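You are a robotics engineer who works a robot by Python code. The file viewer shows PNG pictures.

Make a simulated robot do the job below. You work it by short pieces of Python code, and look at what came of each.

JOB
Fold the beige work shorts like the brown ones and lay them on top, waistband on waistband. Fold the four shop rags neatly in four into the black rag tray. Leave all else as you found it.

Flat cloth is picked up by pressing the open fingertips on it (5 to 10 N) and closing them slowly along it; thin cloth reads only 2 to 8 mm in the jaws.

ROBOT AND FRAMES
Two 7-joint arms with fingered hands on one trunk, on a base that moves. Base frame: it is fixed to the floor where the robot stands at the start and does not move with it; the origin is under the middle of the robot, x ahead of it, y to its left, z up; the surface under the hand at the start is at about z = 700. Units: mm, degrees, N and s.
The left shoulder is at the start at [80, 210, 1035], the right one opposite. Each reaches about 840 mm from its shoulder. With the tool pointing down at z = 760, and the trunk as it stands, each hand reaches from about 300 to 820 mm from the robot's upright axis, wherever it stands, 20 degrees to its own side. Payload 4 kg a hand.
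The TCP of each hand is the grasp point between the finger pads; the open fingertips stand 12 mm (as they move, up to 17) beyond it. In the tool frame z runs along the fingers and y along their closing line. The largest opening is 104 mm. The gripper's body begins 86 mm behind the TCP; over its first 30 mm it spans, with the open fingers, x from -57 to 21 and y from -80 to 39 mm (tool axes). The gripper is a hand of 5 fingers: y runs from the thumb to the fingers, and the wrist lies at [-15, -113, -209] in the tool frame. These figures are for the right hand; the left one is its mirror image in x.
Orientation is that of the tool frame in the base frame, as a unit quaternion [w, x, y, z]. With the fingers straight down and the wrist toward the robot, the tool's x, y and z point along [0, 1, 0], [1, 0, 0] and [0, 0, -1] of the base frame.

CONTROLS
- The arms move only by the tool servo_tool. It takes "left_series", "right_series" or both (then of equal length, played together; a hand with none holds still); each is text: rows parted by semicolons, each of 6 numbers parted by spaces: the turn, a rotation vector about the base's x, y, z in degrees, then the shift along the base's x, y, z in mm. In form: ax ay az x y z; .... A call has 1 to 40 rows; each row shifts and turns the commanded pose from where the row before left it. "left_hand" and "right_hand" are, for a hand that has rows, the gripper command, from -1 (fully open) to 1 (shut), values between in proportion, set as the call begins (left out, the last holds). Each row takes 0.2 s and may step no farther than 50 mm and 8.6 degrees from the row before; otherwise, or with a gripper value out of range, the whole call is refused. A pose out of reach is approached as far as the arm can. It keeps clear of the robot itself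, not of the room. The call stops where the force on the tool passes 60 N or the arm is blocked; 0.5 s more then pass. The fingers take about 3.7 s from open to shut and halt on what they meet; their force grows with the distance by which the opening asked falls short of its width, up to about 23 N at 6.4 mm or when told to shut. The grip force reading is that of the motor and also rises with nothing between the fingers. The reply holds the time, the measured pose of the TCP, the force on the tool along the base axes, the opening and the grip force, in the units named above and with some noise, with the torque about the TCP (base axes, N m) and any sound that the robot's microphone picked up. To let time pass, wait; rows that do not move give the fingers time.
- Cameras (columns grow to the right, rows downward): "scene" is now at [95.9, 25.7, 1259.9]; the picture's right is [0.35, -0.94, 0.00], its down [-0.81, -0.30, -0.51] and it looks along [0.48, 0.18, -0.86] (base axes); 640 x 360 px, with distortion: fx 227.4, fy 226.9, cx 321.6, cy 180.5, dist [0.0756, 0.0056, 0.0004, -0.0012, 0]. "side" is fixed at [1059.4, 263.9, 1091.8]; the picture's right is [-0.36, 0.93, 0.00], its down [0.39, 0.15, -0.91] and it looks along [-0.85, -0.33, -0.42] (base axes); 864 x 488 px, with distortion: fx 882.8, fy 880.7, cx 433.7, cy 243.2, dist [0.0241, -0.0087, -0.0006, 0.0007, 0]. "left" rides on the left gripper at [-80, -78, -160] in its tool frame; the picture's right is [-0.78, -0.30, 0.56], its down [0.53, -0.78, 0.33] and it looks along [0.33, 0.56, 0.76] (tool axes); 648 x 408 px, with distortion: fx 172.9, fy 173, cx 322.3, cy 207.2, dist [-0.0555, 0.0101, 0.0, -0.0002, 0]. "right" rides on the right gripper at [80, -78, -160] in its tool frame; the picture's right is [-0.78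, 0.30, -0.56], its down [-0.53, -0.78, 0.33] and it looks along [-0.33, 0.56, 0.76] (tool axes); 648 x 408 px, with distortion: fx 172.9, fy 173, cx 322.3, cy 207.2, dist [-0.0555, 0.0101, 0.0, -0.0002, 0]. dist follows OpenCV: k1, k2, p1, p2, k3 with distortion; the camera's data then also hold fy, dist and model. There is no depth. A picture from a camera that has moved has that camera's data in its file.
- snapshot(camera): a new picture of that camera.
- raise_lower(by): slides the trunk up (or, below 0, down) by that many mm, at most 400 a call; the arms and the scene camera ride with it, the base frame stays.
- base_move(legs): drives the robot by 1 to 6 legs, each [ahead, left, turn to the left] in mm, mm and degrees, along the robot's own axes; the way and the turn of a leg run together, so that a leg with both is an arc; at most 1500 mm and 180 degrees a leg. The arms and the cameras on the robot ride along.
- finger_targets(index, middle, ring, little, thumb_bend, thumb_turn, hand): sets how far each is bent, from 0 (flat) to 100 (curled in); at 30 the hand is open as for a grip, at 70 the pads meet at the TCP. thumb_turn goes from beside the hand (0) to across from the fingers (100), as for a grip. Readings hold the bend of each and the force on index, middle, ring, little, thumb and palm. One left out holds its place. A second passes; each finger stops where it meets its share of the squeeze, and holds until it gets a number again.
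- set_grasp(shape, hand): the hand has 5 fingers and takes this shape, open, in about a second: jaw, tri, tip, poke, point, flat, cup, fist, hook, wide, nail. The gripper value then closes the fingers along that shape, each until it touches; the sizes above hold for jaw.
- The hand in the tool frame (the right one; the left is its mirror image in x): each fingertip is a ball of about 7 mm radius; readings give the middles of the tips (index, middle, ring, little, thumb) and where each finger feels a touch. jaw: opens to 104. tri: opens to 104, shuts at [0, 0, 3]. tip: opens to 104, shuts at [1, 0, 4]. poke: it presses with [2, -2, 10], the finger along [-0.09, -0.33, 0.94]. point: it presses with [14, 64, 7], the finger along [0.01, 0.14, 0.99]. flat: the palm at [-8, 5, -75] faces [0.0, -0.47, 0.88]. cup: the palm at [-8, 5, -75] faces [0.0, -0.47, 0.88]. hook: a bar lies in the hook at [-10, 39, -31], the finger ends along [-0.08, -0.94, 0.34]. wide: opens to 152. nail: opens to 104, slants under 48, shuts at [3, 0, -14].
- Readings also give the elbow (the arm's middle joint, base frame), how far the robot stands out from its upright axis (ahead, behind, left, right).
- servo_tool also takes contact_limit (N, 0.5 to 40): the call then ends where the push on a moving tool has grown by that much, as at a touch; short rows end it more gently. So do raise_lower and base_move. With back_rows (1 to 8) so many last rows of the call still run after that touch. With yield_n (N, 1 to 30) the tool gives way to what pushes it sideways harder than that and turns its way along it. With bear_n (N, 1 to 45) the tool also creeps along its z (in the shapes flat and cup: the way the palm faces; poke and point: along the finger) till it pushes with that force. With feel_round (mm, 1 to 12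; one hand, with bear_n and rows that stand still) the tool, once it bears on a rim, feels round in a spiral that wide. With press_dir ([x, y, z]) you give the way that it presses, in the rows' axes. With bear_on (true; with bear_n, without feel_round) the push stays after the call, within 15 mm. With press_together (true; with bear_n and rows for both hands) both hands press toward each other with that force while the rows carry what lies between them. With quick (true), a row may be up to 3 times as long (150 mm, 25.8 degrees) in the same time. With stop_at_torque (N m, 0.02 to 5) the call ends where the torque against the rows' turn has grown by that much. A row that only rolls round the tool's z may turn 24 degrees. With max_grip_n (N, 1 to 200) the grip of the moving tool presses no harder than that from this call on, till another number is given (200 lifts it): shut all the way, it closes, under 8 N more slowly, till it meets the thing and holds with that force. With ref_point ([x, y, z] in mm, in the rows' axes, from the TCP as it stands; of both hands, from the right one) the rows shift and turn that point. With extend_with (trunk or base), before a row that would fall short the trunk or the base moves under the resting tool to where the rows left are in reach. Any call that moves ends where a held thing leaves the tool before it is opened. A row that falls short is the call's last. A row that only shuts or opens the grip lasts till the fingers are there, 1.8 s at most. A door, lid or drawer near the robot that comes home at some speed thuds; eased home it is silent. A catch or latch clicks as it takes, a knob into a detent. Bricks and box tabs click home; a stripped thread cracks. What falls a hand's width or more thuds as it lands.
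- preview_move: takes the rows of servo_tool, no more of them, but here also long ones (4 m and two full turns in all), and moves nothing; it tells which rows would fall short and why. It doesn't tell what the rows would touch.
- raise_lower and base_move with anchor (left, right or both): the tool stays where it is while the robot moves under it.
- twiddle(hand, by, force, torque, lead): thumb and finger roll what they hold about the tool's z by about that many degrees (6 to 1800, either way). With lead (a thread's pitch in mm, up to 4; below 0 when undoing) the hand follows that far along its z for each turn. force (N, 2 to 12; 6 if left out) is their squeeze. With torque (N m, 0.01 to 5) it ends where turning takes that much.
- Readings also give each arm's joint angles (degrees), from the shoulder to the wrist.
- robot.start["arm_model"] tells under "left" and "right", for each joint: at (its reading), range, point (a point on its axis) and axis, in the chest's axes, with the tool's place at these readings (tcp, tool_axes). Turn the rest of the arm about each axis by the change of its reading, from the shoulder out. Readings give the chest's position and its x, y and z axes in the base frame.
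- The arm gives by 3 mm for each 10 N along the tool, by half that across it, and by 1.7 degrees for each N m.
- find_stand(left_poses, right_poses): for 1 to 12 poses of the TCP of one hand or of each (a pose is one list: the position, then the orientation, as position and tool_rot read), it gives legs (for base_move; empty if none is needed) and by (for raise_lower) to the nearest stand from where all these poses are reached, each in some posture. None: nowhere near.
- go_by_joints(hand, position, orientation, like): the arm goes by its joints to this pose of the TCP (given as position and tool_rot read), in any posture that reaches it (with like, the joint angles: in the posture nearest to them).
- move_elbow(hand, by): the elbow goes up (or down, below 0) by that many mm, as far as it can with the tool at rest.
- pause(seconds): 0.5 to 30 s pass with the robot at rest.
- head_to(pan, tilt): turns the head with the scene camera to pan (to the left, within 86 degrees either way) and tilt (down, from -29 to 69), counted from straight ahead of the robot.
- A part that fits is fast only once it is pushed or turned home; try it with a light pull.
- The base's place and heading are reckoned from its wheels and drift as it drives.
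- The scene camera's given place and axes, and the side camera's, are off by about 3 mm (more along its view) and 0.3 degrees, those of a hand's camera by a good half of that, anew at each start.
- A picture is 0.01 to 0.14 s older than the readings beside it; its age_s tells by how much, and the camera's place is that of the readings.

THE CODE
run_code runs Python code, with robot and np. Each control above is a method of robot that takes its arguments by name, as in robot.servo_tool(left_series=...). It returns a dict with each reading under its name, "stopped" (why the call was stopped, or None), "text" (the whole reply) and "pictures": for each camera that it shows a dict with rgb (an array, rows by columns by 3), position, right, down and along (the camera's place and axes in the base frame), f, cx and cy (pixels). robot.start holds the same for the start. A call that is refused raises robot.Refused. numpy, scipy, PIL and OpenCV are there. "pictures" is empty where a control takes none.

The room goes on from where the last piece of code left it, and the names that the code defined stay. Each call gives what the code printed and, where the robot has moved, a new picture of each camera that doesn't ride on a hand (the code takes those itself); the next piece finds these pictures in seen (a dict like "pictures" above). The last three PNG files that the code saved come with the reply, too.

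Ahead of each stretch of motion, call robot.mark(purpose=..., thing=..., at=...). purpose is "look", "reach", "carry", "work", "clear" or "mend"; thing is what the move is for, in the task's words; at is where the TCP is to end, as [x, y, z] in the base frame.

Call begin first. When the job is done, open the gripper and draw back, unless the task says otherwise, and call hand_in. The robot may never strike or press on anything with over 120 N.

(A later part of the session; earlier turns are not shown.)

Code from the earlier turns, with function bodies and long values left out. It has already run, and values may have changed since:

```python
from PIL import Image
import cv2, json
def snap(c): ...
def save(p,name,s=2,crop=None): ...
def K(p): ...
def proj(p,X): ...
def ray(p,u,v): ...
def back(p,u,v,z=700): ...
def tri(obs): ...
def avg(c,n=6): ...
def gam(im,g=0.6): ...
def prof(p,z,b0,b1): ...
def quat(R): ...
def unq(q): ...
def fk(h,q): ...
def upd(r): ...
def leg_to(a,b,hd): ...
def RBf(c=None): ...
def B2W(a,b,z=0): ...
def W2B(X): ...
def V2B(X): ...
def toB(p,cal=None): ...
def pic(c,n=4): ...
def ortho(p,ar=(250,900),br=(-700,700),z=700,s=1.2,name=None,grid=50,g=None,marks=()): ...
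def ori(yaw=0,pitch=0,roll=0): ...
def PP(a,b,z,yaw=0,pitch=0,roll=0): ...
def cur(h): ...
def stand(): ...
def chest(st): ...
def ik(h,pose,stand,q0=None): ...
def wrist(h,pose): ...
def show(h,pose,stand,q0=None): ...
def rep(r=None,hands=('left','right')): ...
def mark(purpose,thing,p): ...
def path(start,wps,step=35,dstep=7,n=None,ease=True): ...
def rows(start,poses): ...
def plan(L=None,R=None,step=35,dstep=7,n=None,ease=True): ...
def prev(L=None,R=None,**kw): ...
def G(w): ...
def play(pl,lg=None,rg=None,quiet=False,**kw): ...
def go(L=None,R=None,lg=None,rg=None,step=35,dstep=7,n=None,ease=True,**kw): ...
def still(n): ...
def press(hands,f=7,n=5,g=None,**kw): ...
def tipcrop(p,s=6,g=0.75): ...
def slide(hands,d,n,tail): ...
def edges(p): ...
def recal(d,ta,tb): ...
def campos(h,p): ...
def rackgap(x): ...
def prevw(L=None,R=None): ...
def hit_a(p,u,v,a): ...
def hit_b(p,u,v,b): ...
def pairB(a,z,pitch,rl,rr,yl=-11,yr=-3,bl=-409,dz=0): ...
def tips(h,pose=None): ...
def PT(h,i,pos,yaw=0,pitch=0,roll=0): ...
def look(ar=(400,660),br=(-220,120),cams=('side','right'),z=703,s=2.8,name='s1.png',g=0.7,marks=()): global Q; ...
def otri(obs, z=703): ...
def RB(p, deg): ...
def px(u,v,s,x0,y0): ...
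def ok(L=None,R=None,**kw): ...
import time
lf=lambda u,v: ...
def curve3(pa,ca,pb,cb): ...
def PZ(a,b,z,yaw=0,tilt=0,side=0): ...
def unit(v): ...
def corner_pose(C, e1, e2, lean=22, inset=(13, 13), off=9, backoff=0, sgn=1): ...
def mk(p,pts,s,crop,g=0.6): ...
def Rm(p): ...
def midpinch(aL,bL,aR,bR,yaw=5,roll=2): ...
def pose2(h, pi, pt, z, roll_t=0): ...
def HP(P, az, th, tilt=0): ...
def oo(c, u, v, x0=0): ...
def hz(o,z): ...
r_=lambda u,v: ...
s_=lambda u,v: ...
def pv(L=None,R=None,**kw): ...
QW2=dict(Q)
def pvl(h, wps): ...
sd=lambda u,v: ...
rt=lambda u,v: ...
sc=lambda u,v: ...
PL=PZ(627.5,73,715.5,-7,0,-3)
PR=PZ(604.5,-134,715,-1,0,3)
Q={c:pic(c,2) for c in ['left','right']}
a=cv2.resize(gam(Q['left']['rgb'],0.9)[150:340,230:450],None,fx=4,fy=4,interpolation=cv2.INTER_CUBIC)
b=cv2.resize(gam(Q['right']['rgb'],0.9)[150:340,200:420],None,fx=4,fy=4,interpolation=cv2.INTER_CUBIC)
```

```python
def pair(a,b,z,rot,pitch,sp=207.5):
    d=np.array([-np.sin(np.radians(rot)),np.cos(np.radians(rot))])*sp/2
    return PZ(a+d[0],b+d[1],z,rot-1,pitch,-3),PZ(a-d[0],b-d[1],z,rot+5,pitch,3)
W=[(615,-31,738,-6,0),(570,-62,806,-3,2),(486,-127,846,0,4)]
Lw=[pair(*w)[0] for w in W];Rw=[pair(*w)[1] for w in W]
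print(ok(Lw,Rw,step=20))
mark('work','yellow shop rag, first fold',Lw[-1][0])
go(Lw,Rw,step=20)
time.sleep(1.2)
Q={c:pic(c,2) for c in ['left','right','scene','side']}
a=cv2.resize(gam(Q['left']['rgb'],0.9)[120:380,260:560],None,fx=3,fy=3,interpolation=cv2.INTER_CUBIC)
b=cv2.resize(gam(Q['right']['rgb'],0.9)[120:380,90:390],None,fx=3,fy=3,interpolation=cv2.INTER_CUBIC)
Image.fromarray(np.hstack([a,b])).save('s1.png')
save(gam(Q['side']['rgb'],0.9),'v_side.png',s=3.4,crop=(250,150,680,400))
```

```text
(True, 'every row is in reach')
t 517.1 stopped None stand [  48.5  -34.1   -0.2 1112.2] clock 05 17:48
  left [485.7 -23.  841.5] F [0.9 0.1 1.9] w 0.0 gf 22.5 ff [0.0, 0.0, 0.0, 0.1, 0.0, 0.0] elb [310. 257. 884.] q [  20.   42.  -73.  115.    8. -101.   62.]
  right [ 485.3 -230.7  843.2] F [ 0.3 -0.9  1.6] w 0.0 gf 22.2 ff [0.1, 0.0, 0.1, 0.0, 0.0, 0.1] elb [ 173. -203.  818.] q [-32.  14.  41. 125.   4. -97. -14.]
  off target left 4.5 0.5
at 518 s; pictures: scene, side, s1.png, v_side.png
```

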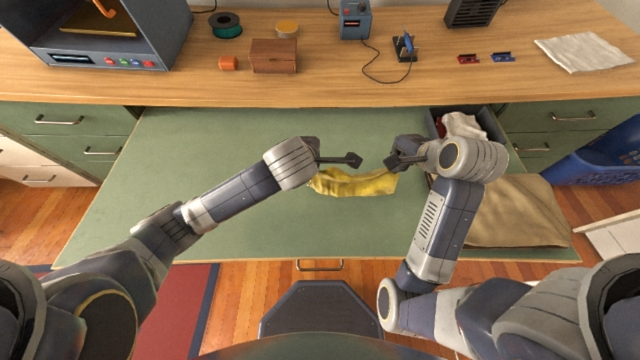

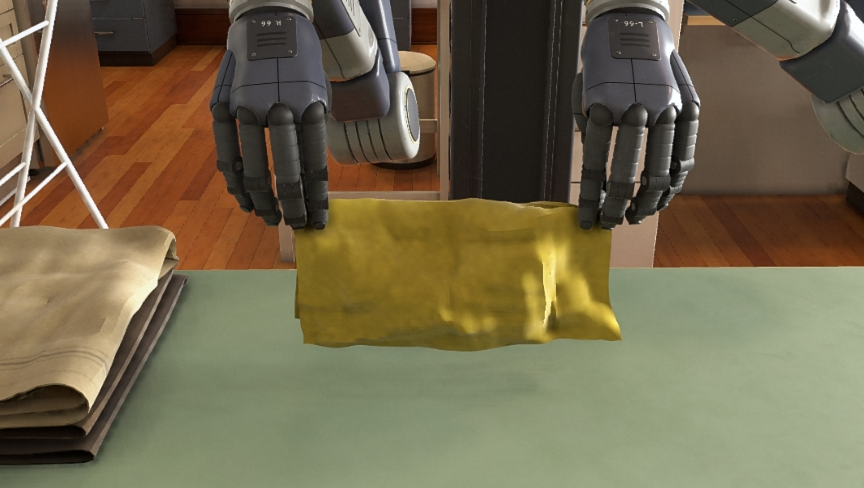

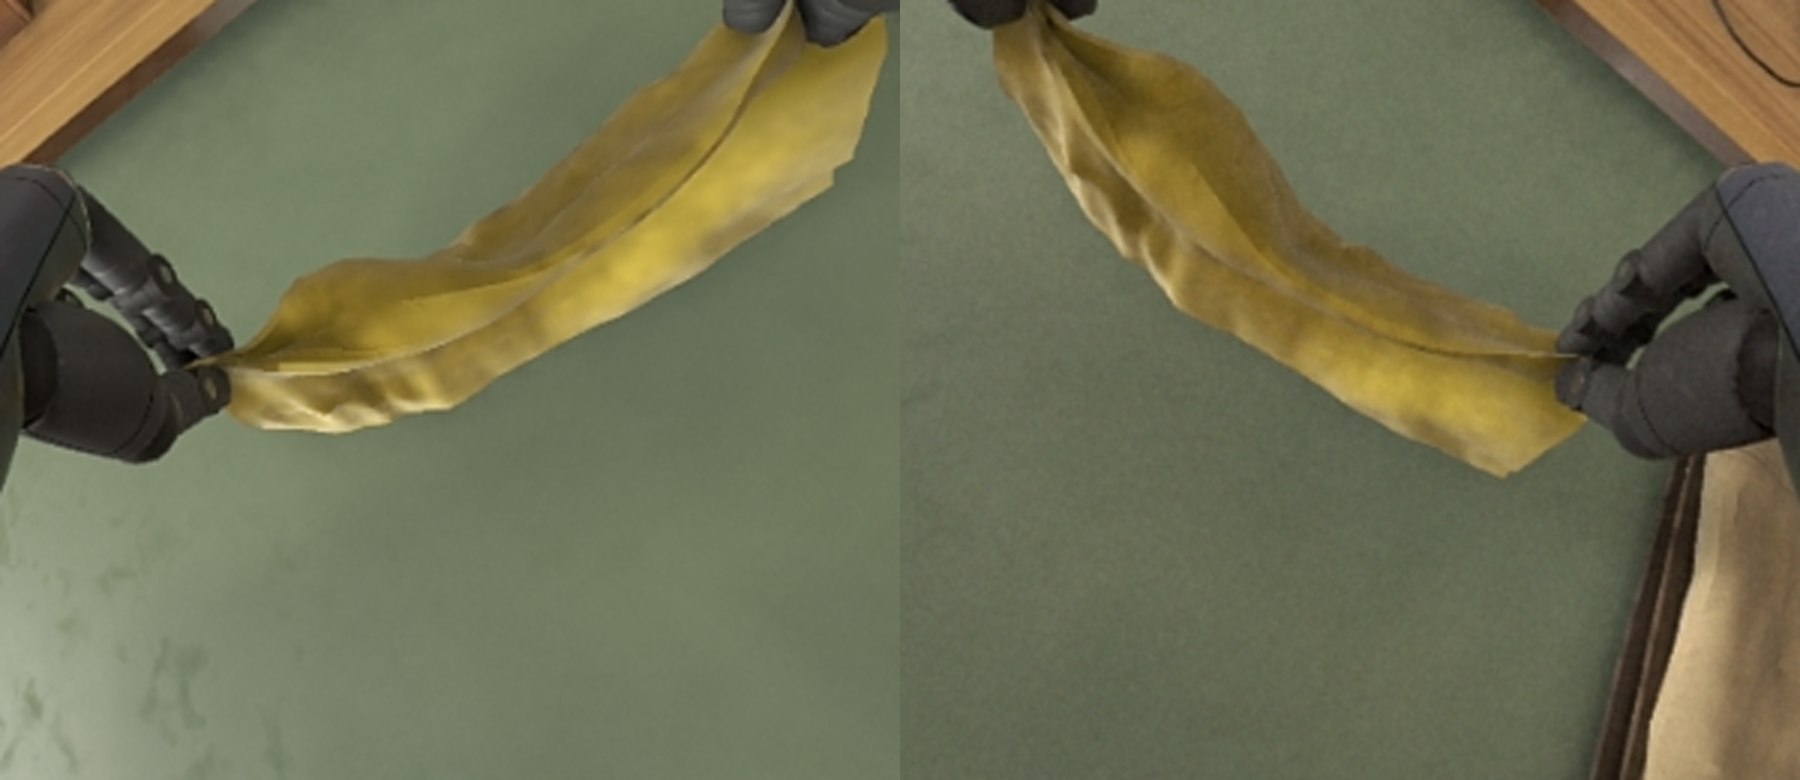

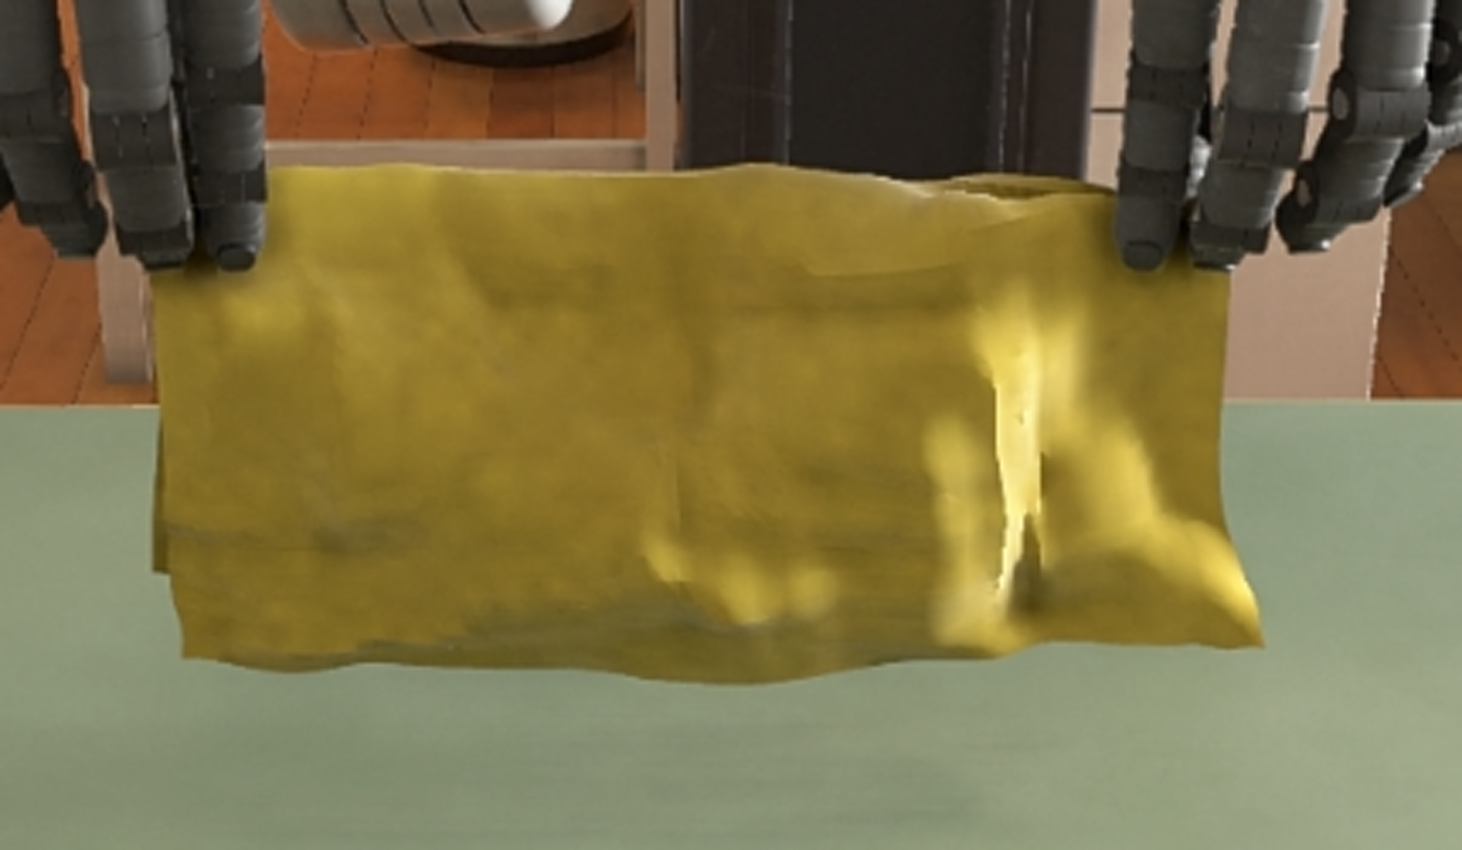

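```python
W=[(504,-127,812,0,0),(566,-127,757,0,-6),(611,-127,726,0,-12),(630,-127,718,0,-15)]
Lw=[pair(*w)[0] for w in W];Rw=[pair(*w)[1] for w in W]
print(ok(Lw,Rw,step=18))
mark('work','yellow shop rag, first fold laid down',Lw[-1][0])
go(Lw,Rw,step=18)
look(ar=(470,710),br=(-290,40),cams=('left','right'),z=704,s=2.7)
Q['side']=pic('side',2);save(gam(Q['side']['rgb'],0.9),'v_side.png',s=2.2,crop=(220,260,720,488))
```

```text
(True, 'every row is in reach')
t 521.4 stopped None stand [  48.5  -34.1   -0.2 1112.2] clock 05 17:49
  left [629.9 -23.2 718. ] F [0.3 0.4 3.5] w 0.0 gf 23.0 ff [0.1, 0.0, 0.0, 0.1, 0.0, 0.1] elb [360. 217. 921.] q [  7.  52. -60.  61.  30. -74.  45.]
  right [ 629.8 -231.3  717.7] F [-2.  -0.9  3.3] w 0.0 gf 22.8 ff [0.0, 0.0, 0.1, 0.1, 0.0, 0.1] elb [ 296. -177.  872.] q [-19.  40.  36.  68. -13. -82. -19.]
at 521 s; pictures: scene, side, s1.png, v_side.png
```

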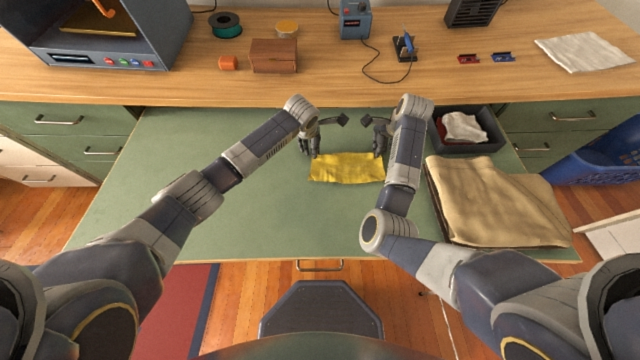

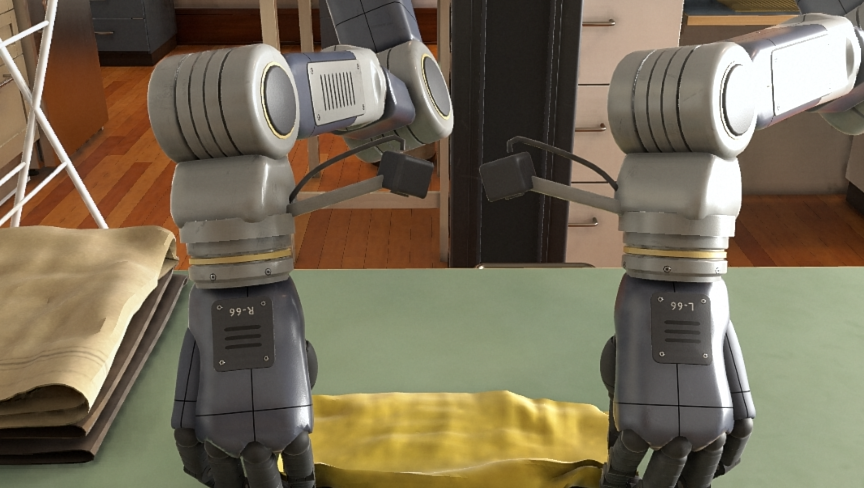

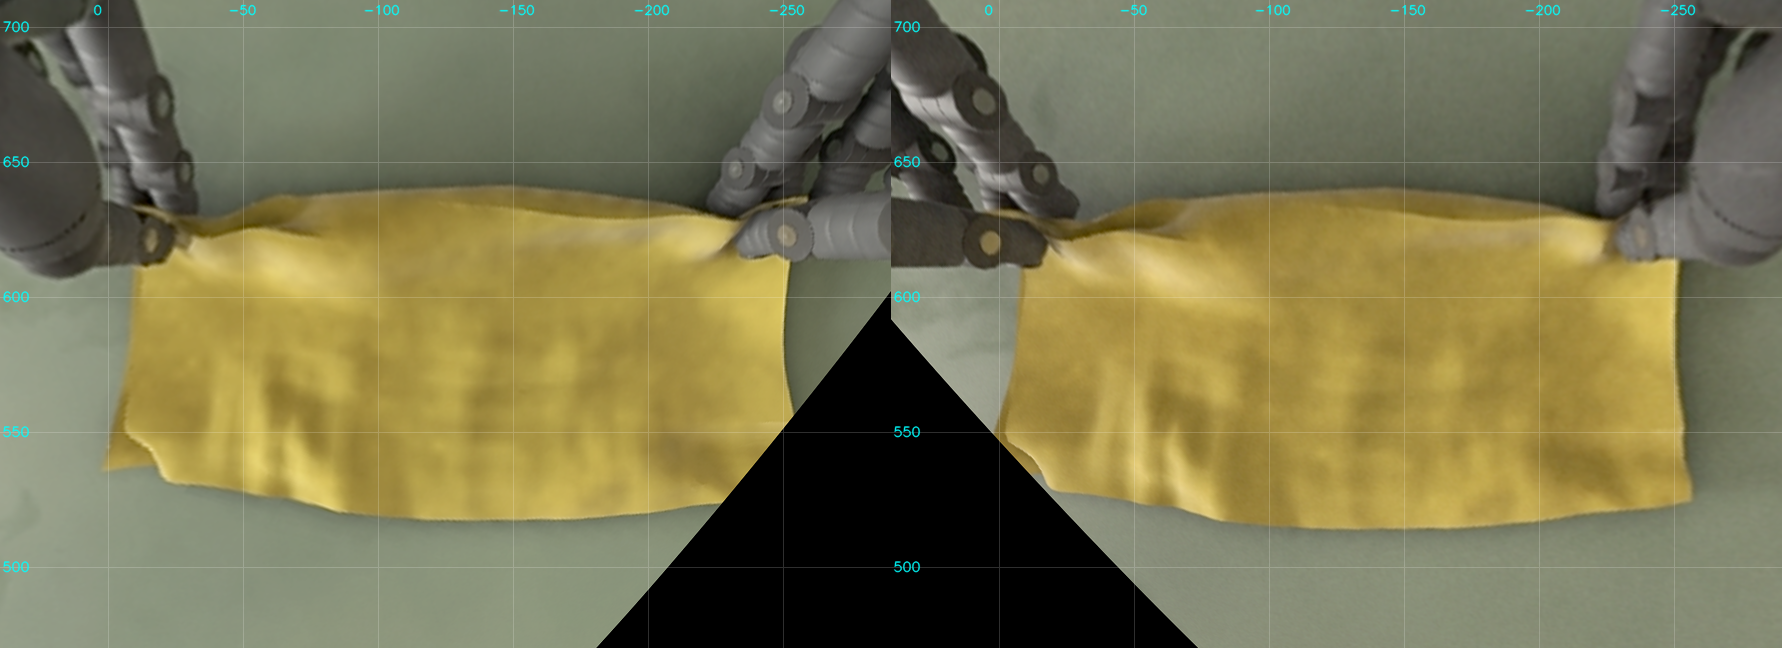

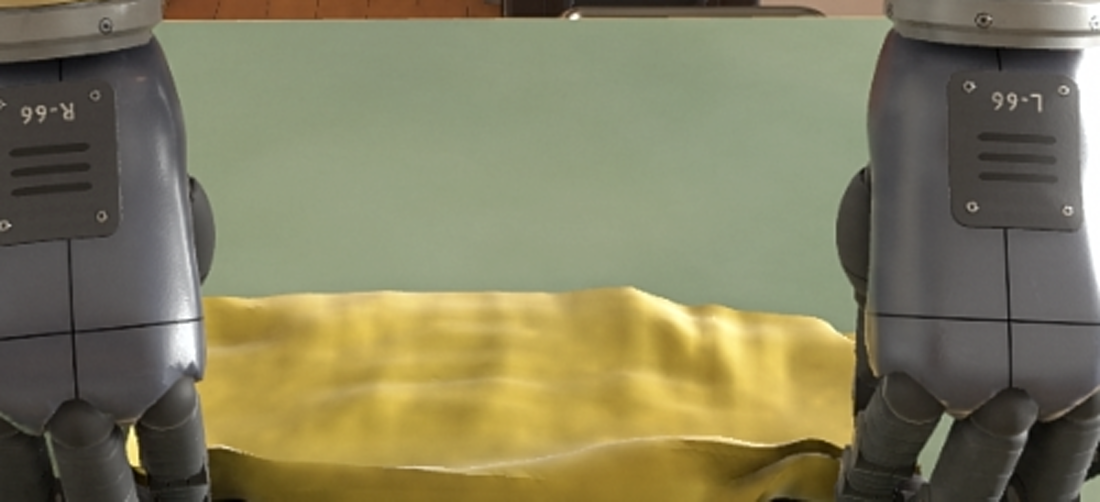

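```python
mark('clear','yellow shop rag',(650,-23,770))
go([pair(651,-127,722,0,-7)[0]],[pair(651,-127,722,0,-7)[1]],lg=G(40),rg=G(40),n=5,quiet=True)
Lw=[pair(665,-127,727,0,-6)[0],pair(668,-125,742,0,-4)[0],PZ(640,-5,772,-4,0,-3)]
Rw=[pair(665,-127,727,0,-6)[1],pair(668,-126,742,0,-4)[1],PZ(645,-215,772,-14,0,3)]
print(ok(Lw,Rw,step=14))
go(Lw,Rw,step=14)
look(ar=(470,710),br=(-290,40),cams=('left','right'),z=706,s=2.7)
Q['side']=pic('side',3);Q['scene']=pic('scene',6);save(gam(Q['side']['rgb'],0.9),'v_side.png',s=2.2,crop=(220,260,720,488))
uv=proj(Q['left'],np.array([545,-12,706.]))[0].round().astype(int);save(gam(Q['left']['rgb'],0.9),'v_left.png',s=12,crop=(uv[0]-40,uv[1]-35,uv[0]+40,uv[1]+30))
```

```text
(True, 'every row is in reach')
t 524.7 stopped None stand [  48.5  -34.1   -0.2 1112.2] clock 05 17:49
  left [638.8  -4.4 772.9] F [2.  0.9 2.4] w 39.5 gf 0.1 ff [0.1, 0.1, 0.1, 0.0, 0.0, 0.0] elb [340. 257. 911.] q [ 17.  50. -65.  79.  20. -72.  47.]
  right [ 643.9 -214.8  771.8] F [-0.3 -2.1  0.9] w 40.4 gf 0.1 ff [0.0, 0.1, 0.0, 0.0, 0.0, 0.0] elb [ 258. -155.  856.] q [-31.  34.  39.  84. -21. -74.   4.]
at 525 s; pictures: scene, side, s1.png, v_side.png, v_left.png
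```

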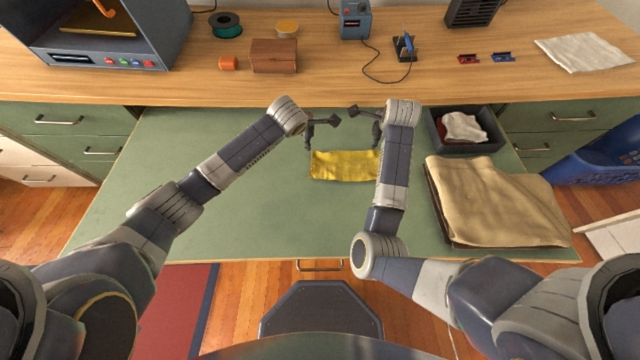

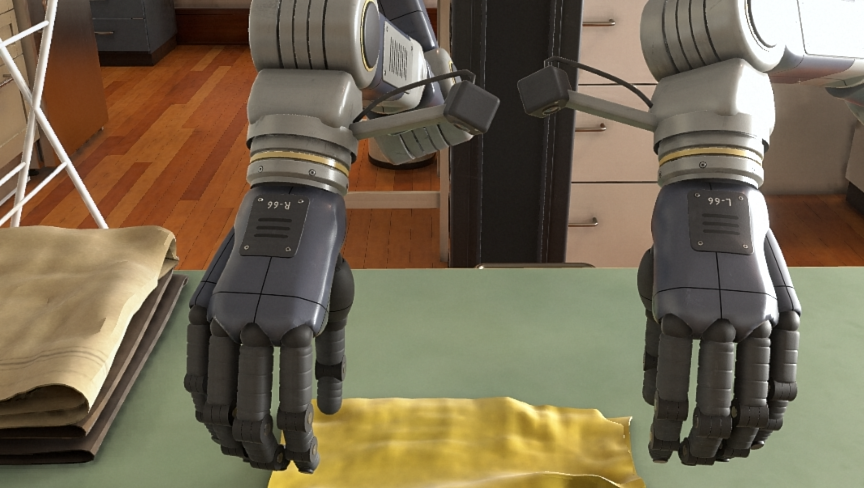

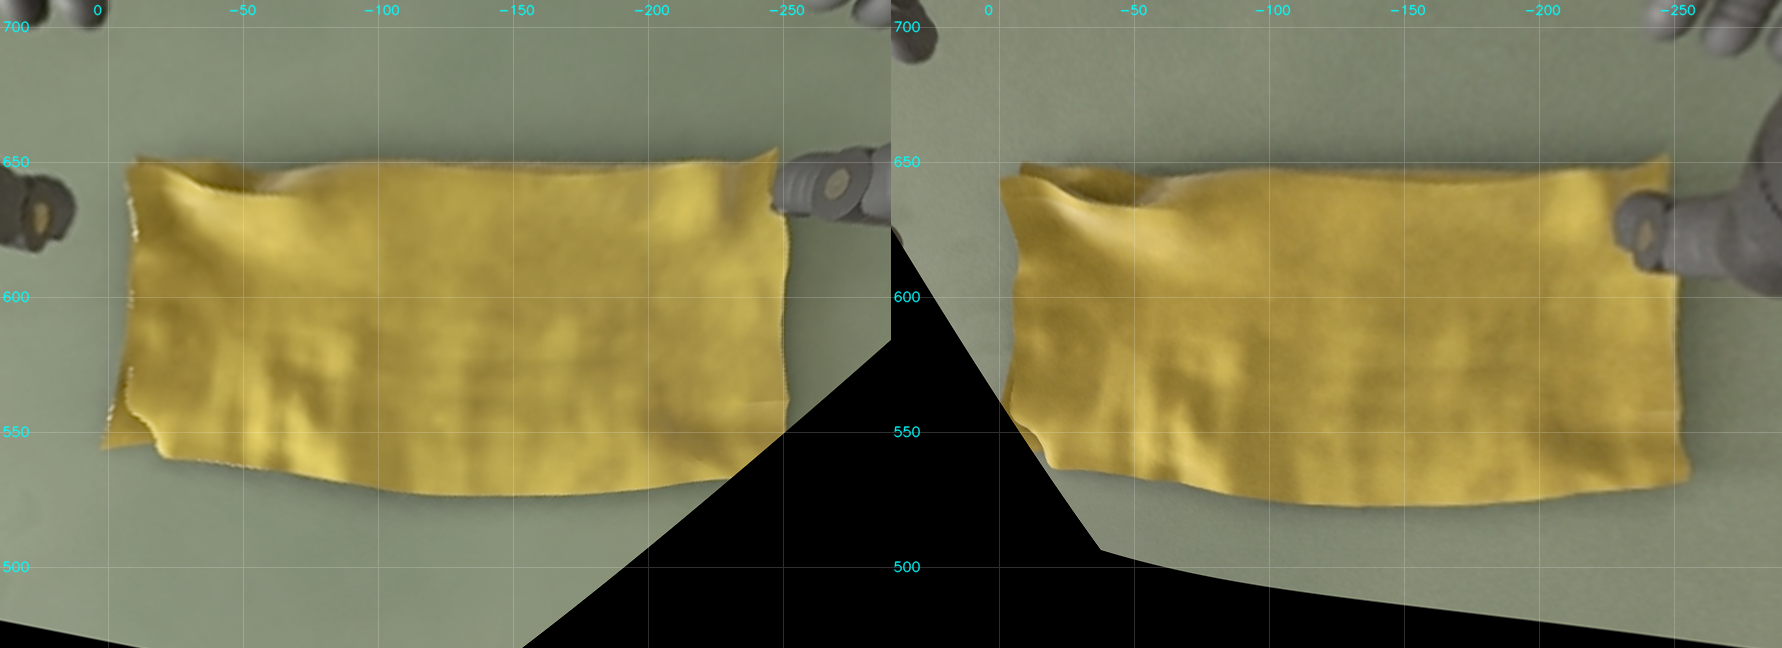

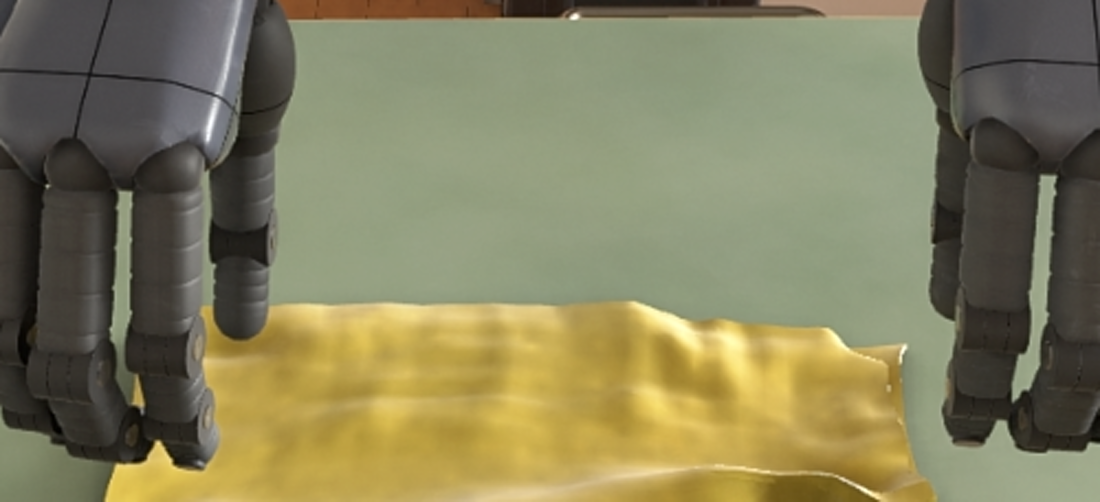

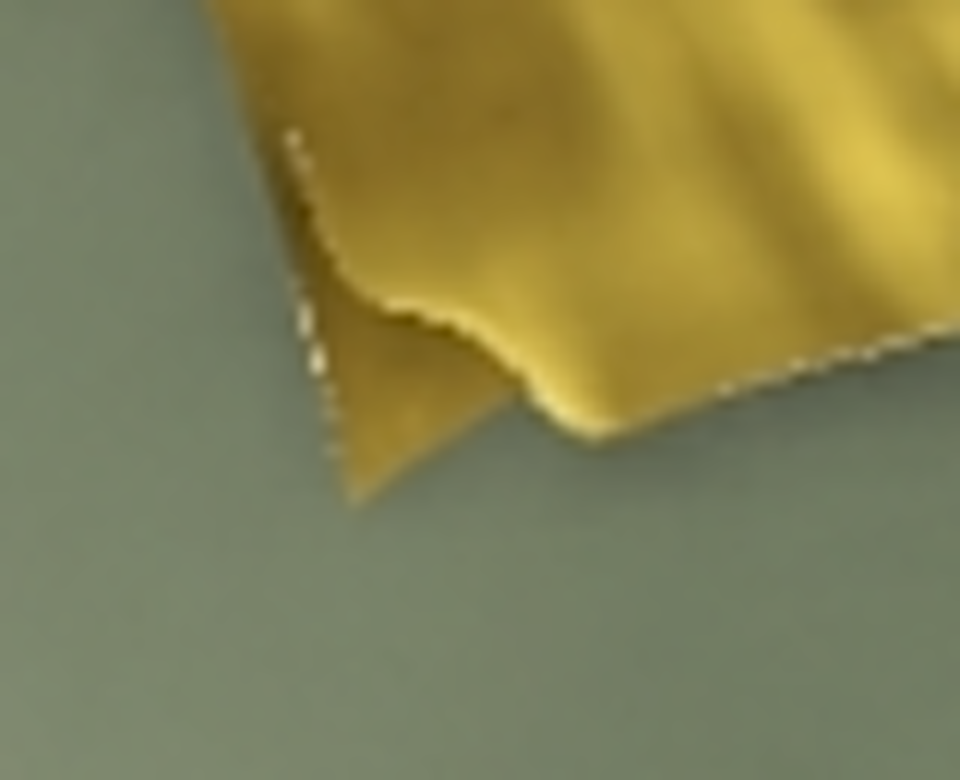

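```python
Rw=[PP(612,-165,775,-55,0,1),PP(589,-129,742,-90,0,-0.7),PP(588,-128.5,717.5,-90,0,-0.7)]
Lw=[PZ(600,110,815,-4,8,0),PZ(520,230,860,-4,14,0)]
print(ok(Lw,Rw,step=24))
mark('reach','yellow shop rag, centre of the strip',Rw[-1][0])
go(Lw,Rw,rg=G(56),step=24)
press(['right'],9,3);print(tips('right').round(1))
look(ar=(470,710),br=(-290,40),cams=('right','side'),z=704,s=2.7)
```

```text
(True, 'every row is in reach')
t 528.0 stopped None stand [  48.5  -34.1   -0.2 1112.1] clock 05 17:50
  left [520.7 230.5 859.8] F [ 1.8 -1.5  1.1] w 39.5 gf 0.1 ff [0.1, 0.1, 0.1, 0.0, 0.1, 0.0] elb [129. 343. 863.] q [ 85.  34. -79. 123.  30. -72.  12.]
  right [ 588.3 -128.1  717.3] F [-1.1  0.5  3. ] w 54.2 gf 0.2 ff [0.0, 0.1, 0.0, 0.1, 0.0, 0.1] elb [281. -85. 908.] q [ -44.   50.   39.   47.  -66. -100.  102.]
t 528.8 stopped None stand [  48.5  -34.1   -0.2 1112.1] clock 05 17:50
  right [ 588.7 -128.5  713.4] F [-2.1  0.7  3.5] w 54.3 gf 0.0 ff [0.0, 0.0, 0.0, 0.1, 0.0, 0.0] elb [280. -86. 907.] q [-44.  50.  39.  47. -66. -99. 103.]
[[ 594.7 -163.7  710.2]
 [ 577.5 -163.7  711.2]
 [ 562.2 -163.9  714.3]
 [ 545.9 -166.3  726.3]
 [ 588.4  -92.4  710.1]]
at 529 s; pictures: scene, side, s1.png
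```

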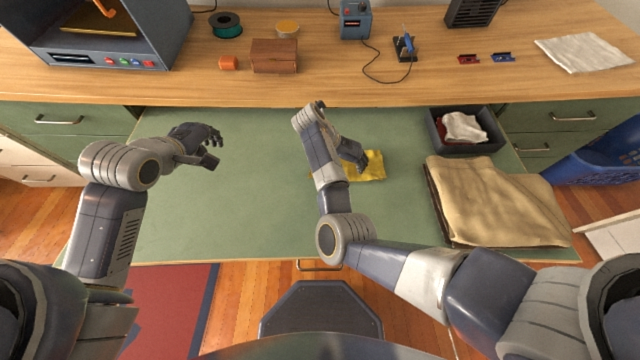

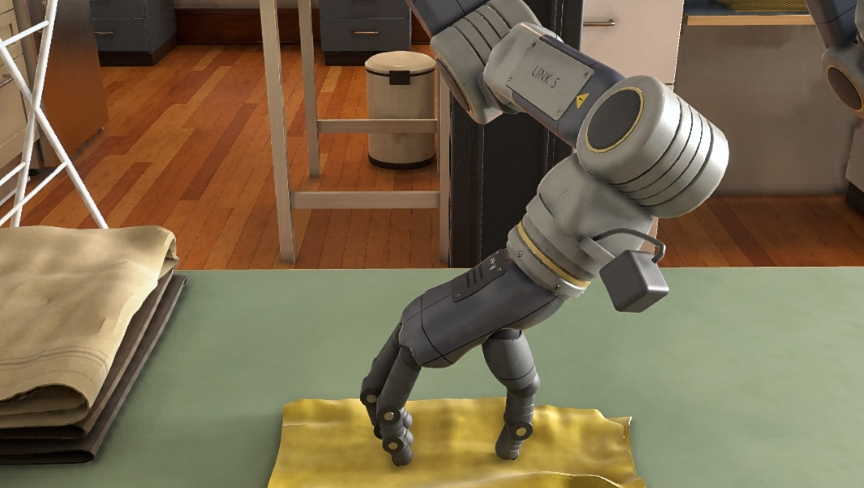

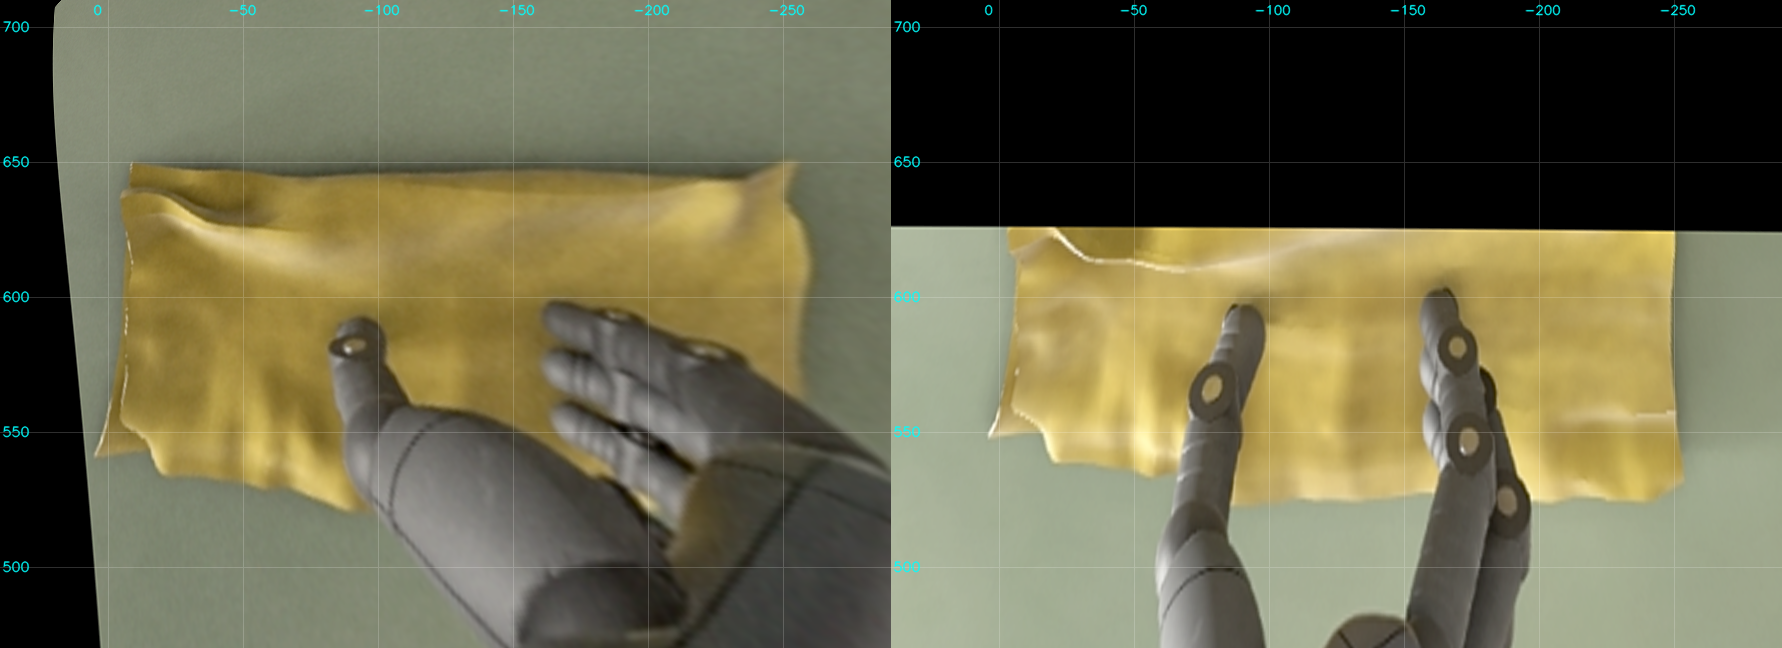

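```python
press(['right'],9,3)
press(['right'],9,3,g=1)
p=pic('side',2);save(gam(p['rgb'],0.9),'v_side.png',s=2.2,crop=(220,260,720,488))
Q['scene']=pic('scene',10)
Image.fromarray(np.hstack([ortho(QW2['right'],ar=(610,850),br=(-670,-400),z=740,s=3.2,g=0.8),ortho(Q['scene'],ar=(610,850),br=(-670,-400),z=740,s=3.2,g=0.8)])).save('s1.png')
print(QW2['right']['position'])
```

```text
t 529.9 stopped None stand [  48.5  -34.1   -0.2 1112.1] clock 05 17:50
  right [ 589.2 -128.4  713.3] F [-3.  -0.4  8.9] w 56.6 gf 0.0 ff [0.0, 0.0, 0.0, 0.1, 0.0, 0.0] elb [281. -86. 907.] q [-44.  50.  39.  47. -65. -99. 103.]
t 533.1 stopped None stand [  48.5  -34.1   -0.2 1112.1] clock 05 17:51
  right [ 589.3 -127.8  713.6] F [-1.8  1.2  8.4] w 0.0 gf 22.7 ff [0.0, 0.0, 0.1, 0.1, 0.1, 0.1] elb [281. -86. 908.] q [-44.  50.  39.  46. -66. -99. 103.]
[ 728.5 -360.5  990.3]
at 533 s; pictures: scene, side, v_side.png, s1.png
```

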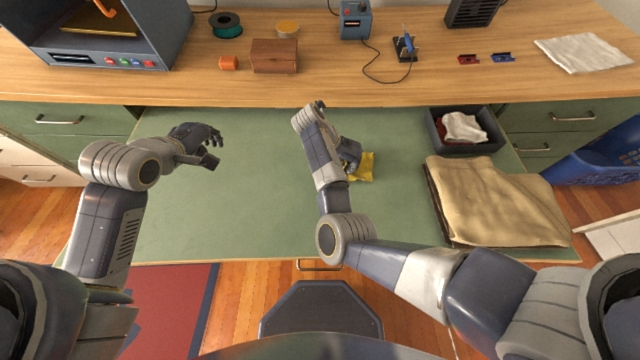

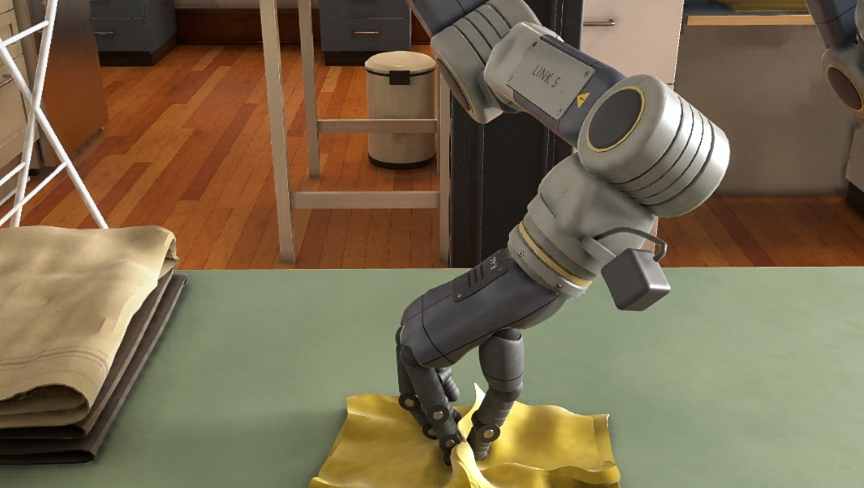

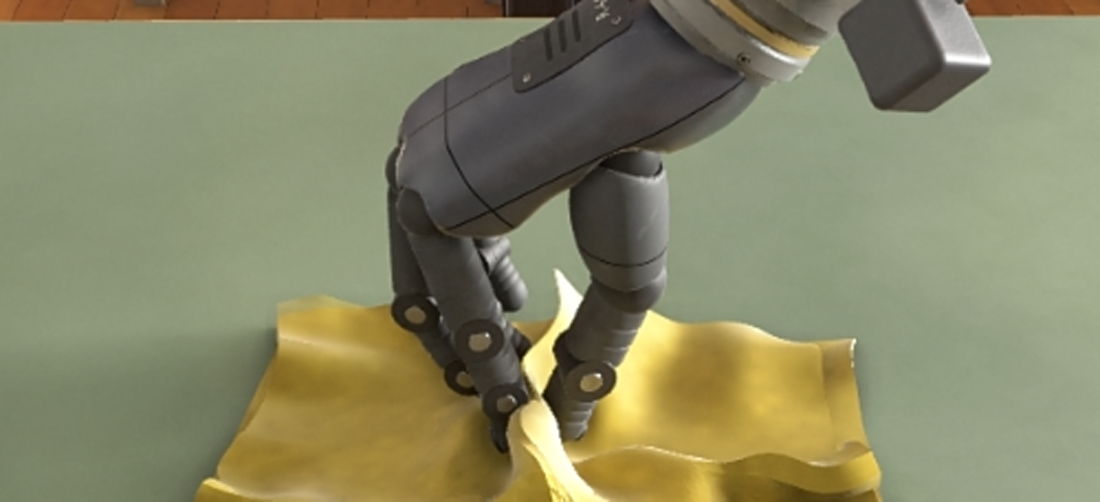

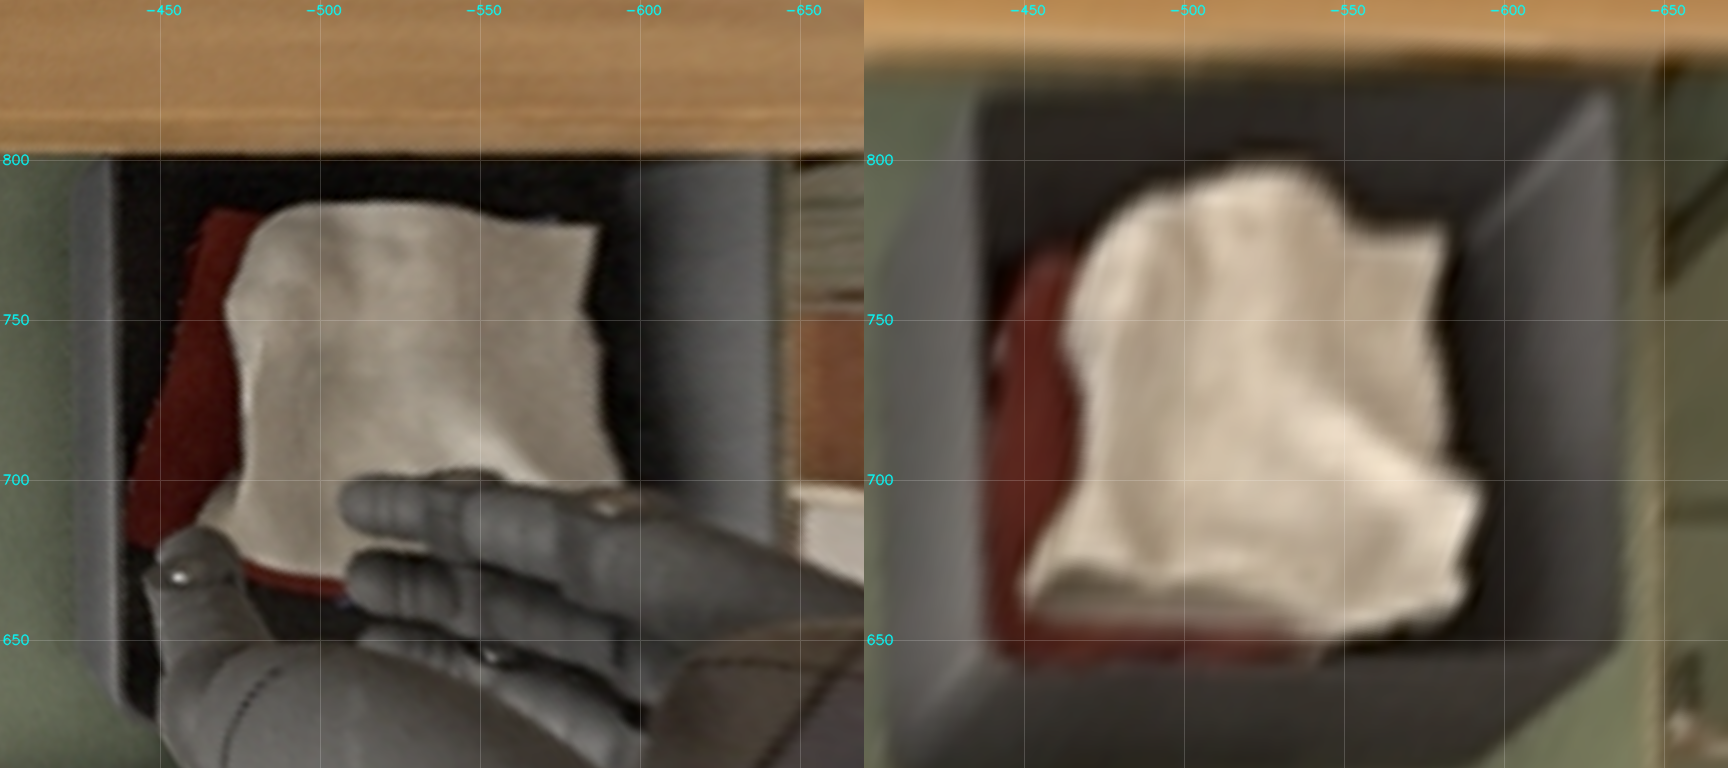

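```python
Rw=[PP(591,-130,765,-90,4,0),PP(608,-165,836,-85,10,0)]
print(ok(R=Rw,step=20))
mark('work','yellow shop rag, second fold',Rw[-1][0])
go(R=Rw,step=20)
time.sleep(0.8)
Q={c:pic(c,2) for c in ['side','right','left']}
save(gam(Q['side']['rgb'],0.9),'v_side.png',s=3.6,crop=(270,220,540,488))
save(gam(Q['right']['rgb'],0.9),'v_right.png',s=6,crop=(210,180,380,340))
uv=proj(Q['left'],np.array([608,-165,790.]))[0].round().astype(int);print(uv);save(gam(Q['left']['rgb'],0.9),'v_left.png',s=10,crop=(uv[0]-45,max(0,uv[1]-45),uv[0]+45,uv[1]+45))
```

```text
(True, 'every row is in reach')
t 535.4 stopped None stand [  48.5  -34.1   -0.2 1112. ] clock 05 17:51
  right [ 607.1 -165.4  831.9] F [-1.9  0.7  0.9] w 0.0 gf 22.7 ff [0.0, 0.0, 0.0, 0.1, 0.0, 0.1] elb [277. -88. 903.] q [ -44.   49.   34.   71.  -66. -102.   85.]
  off target right 4.2 0.2
[614  19]
at 536 s; pictures: scene, side, v_side.png, v_right.png, v_left.png
```

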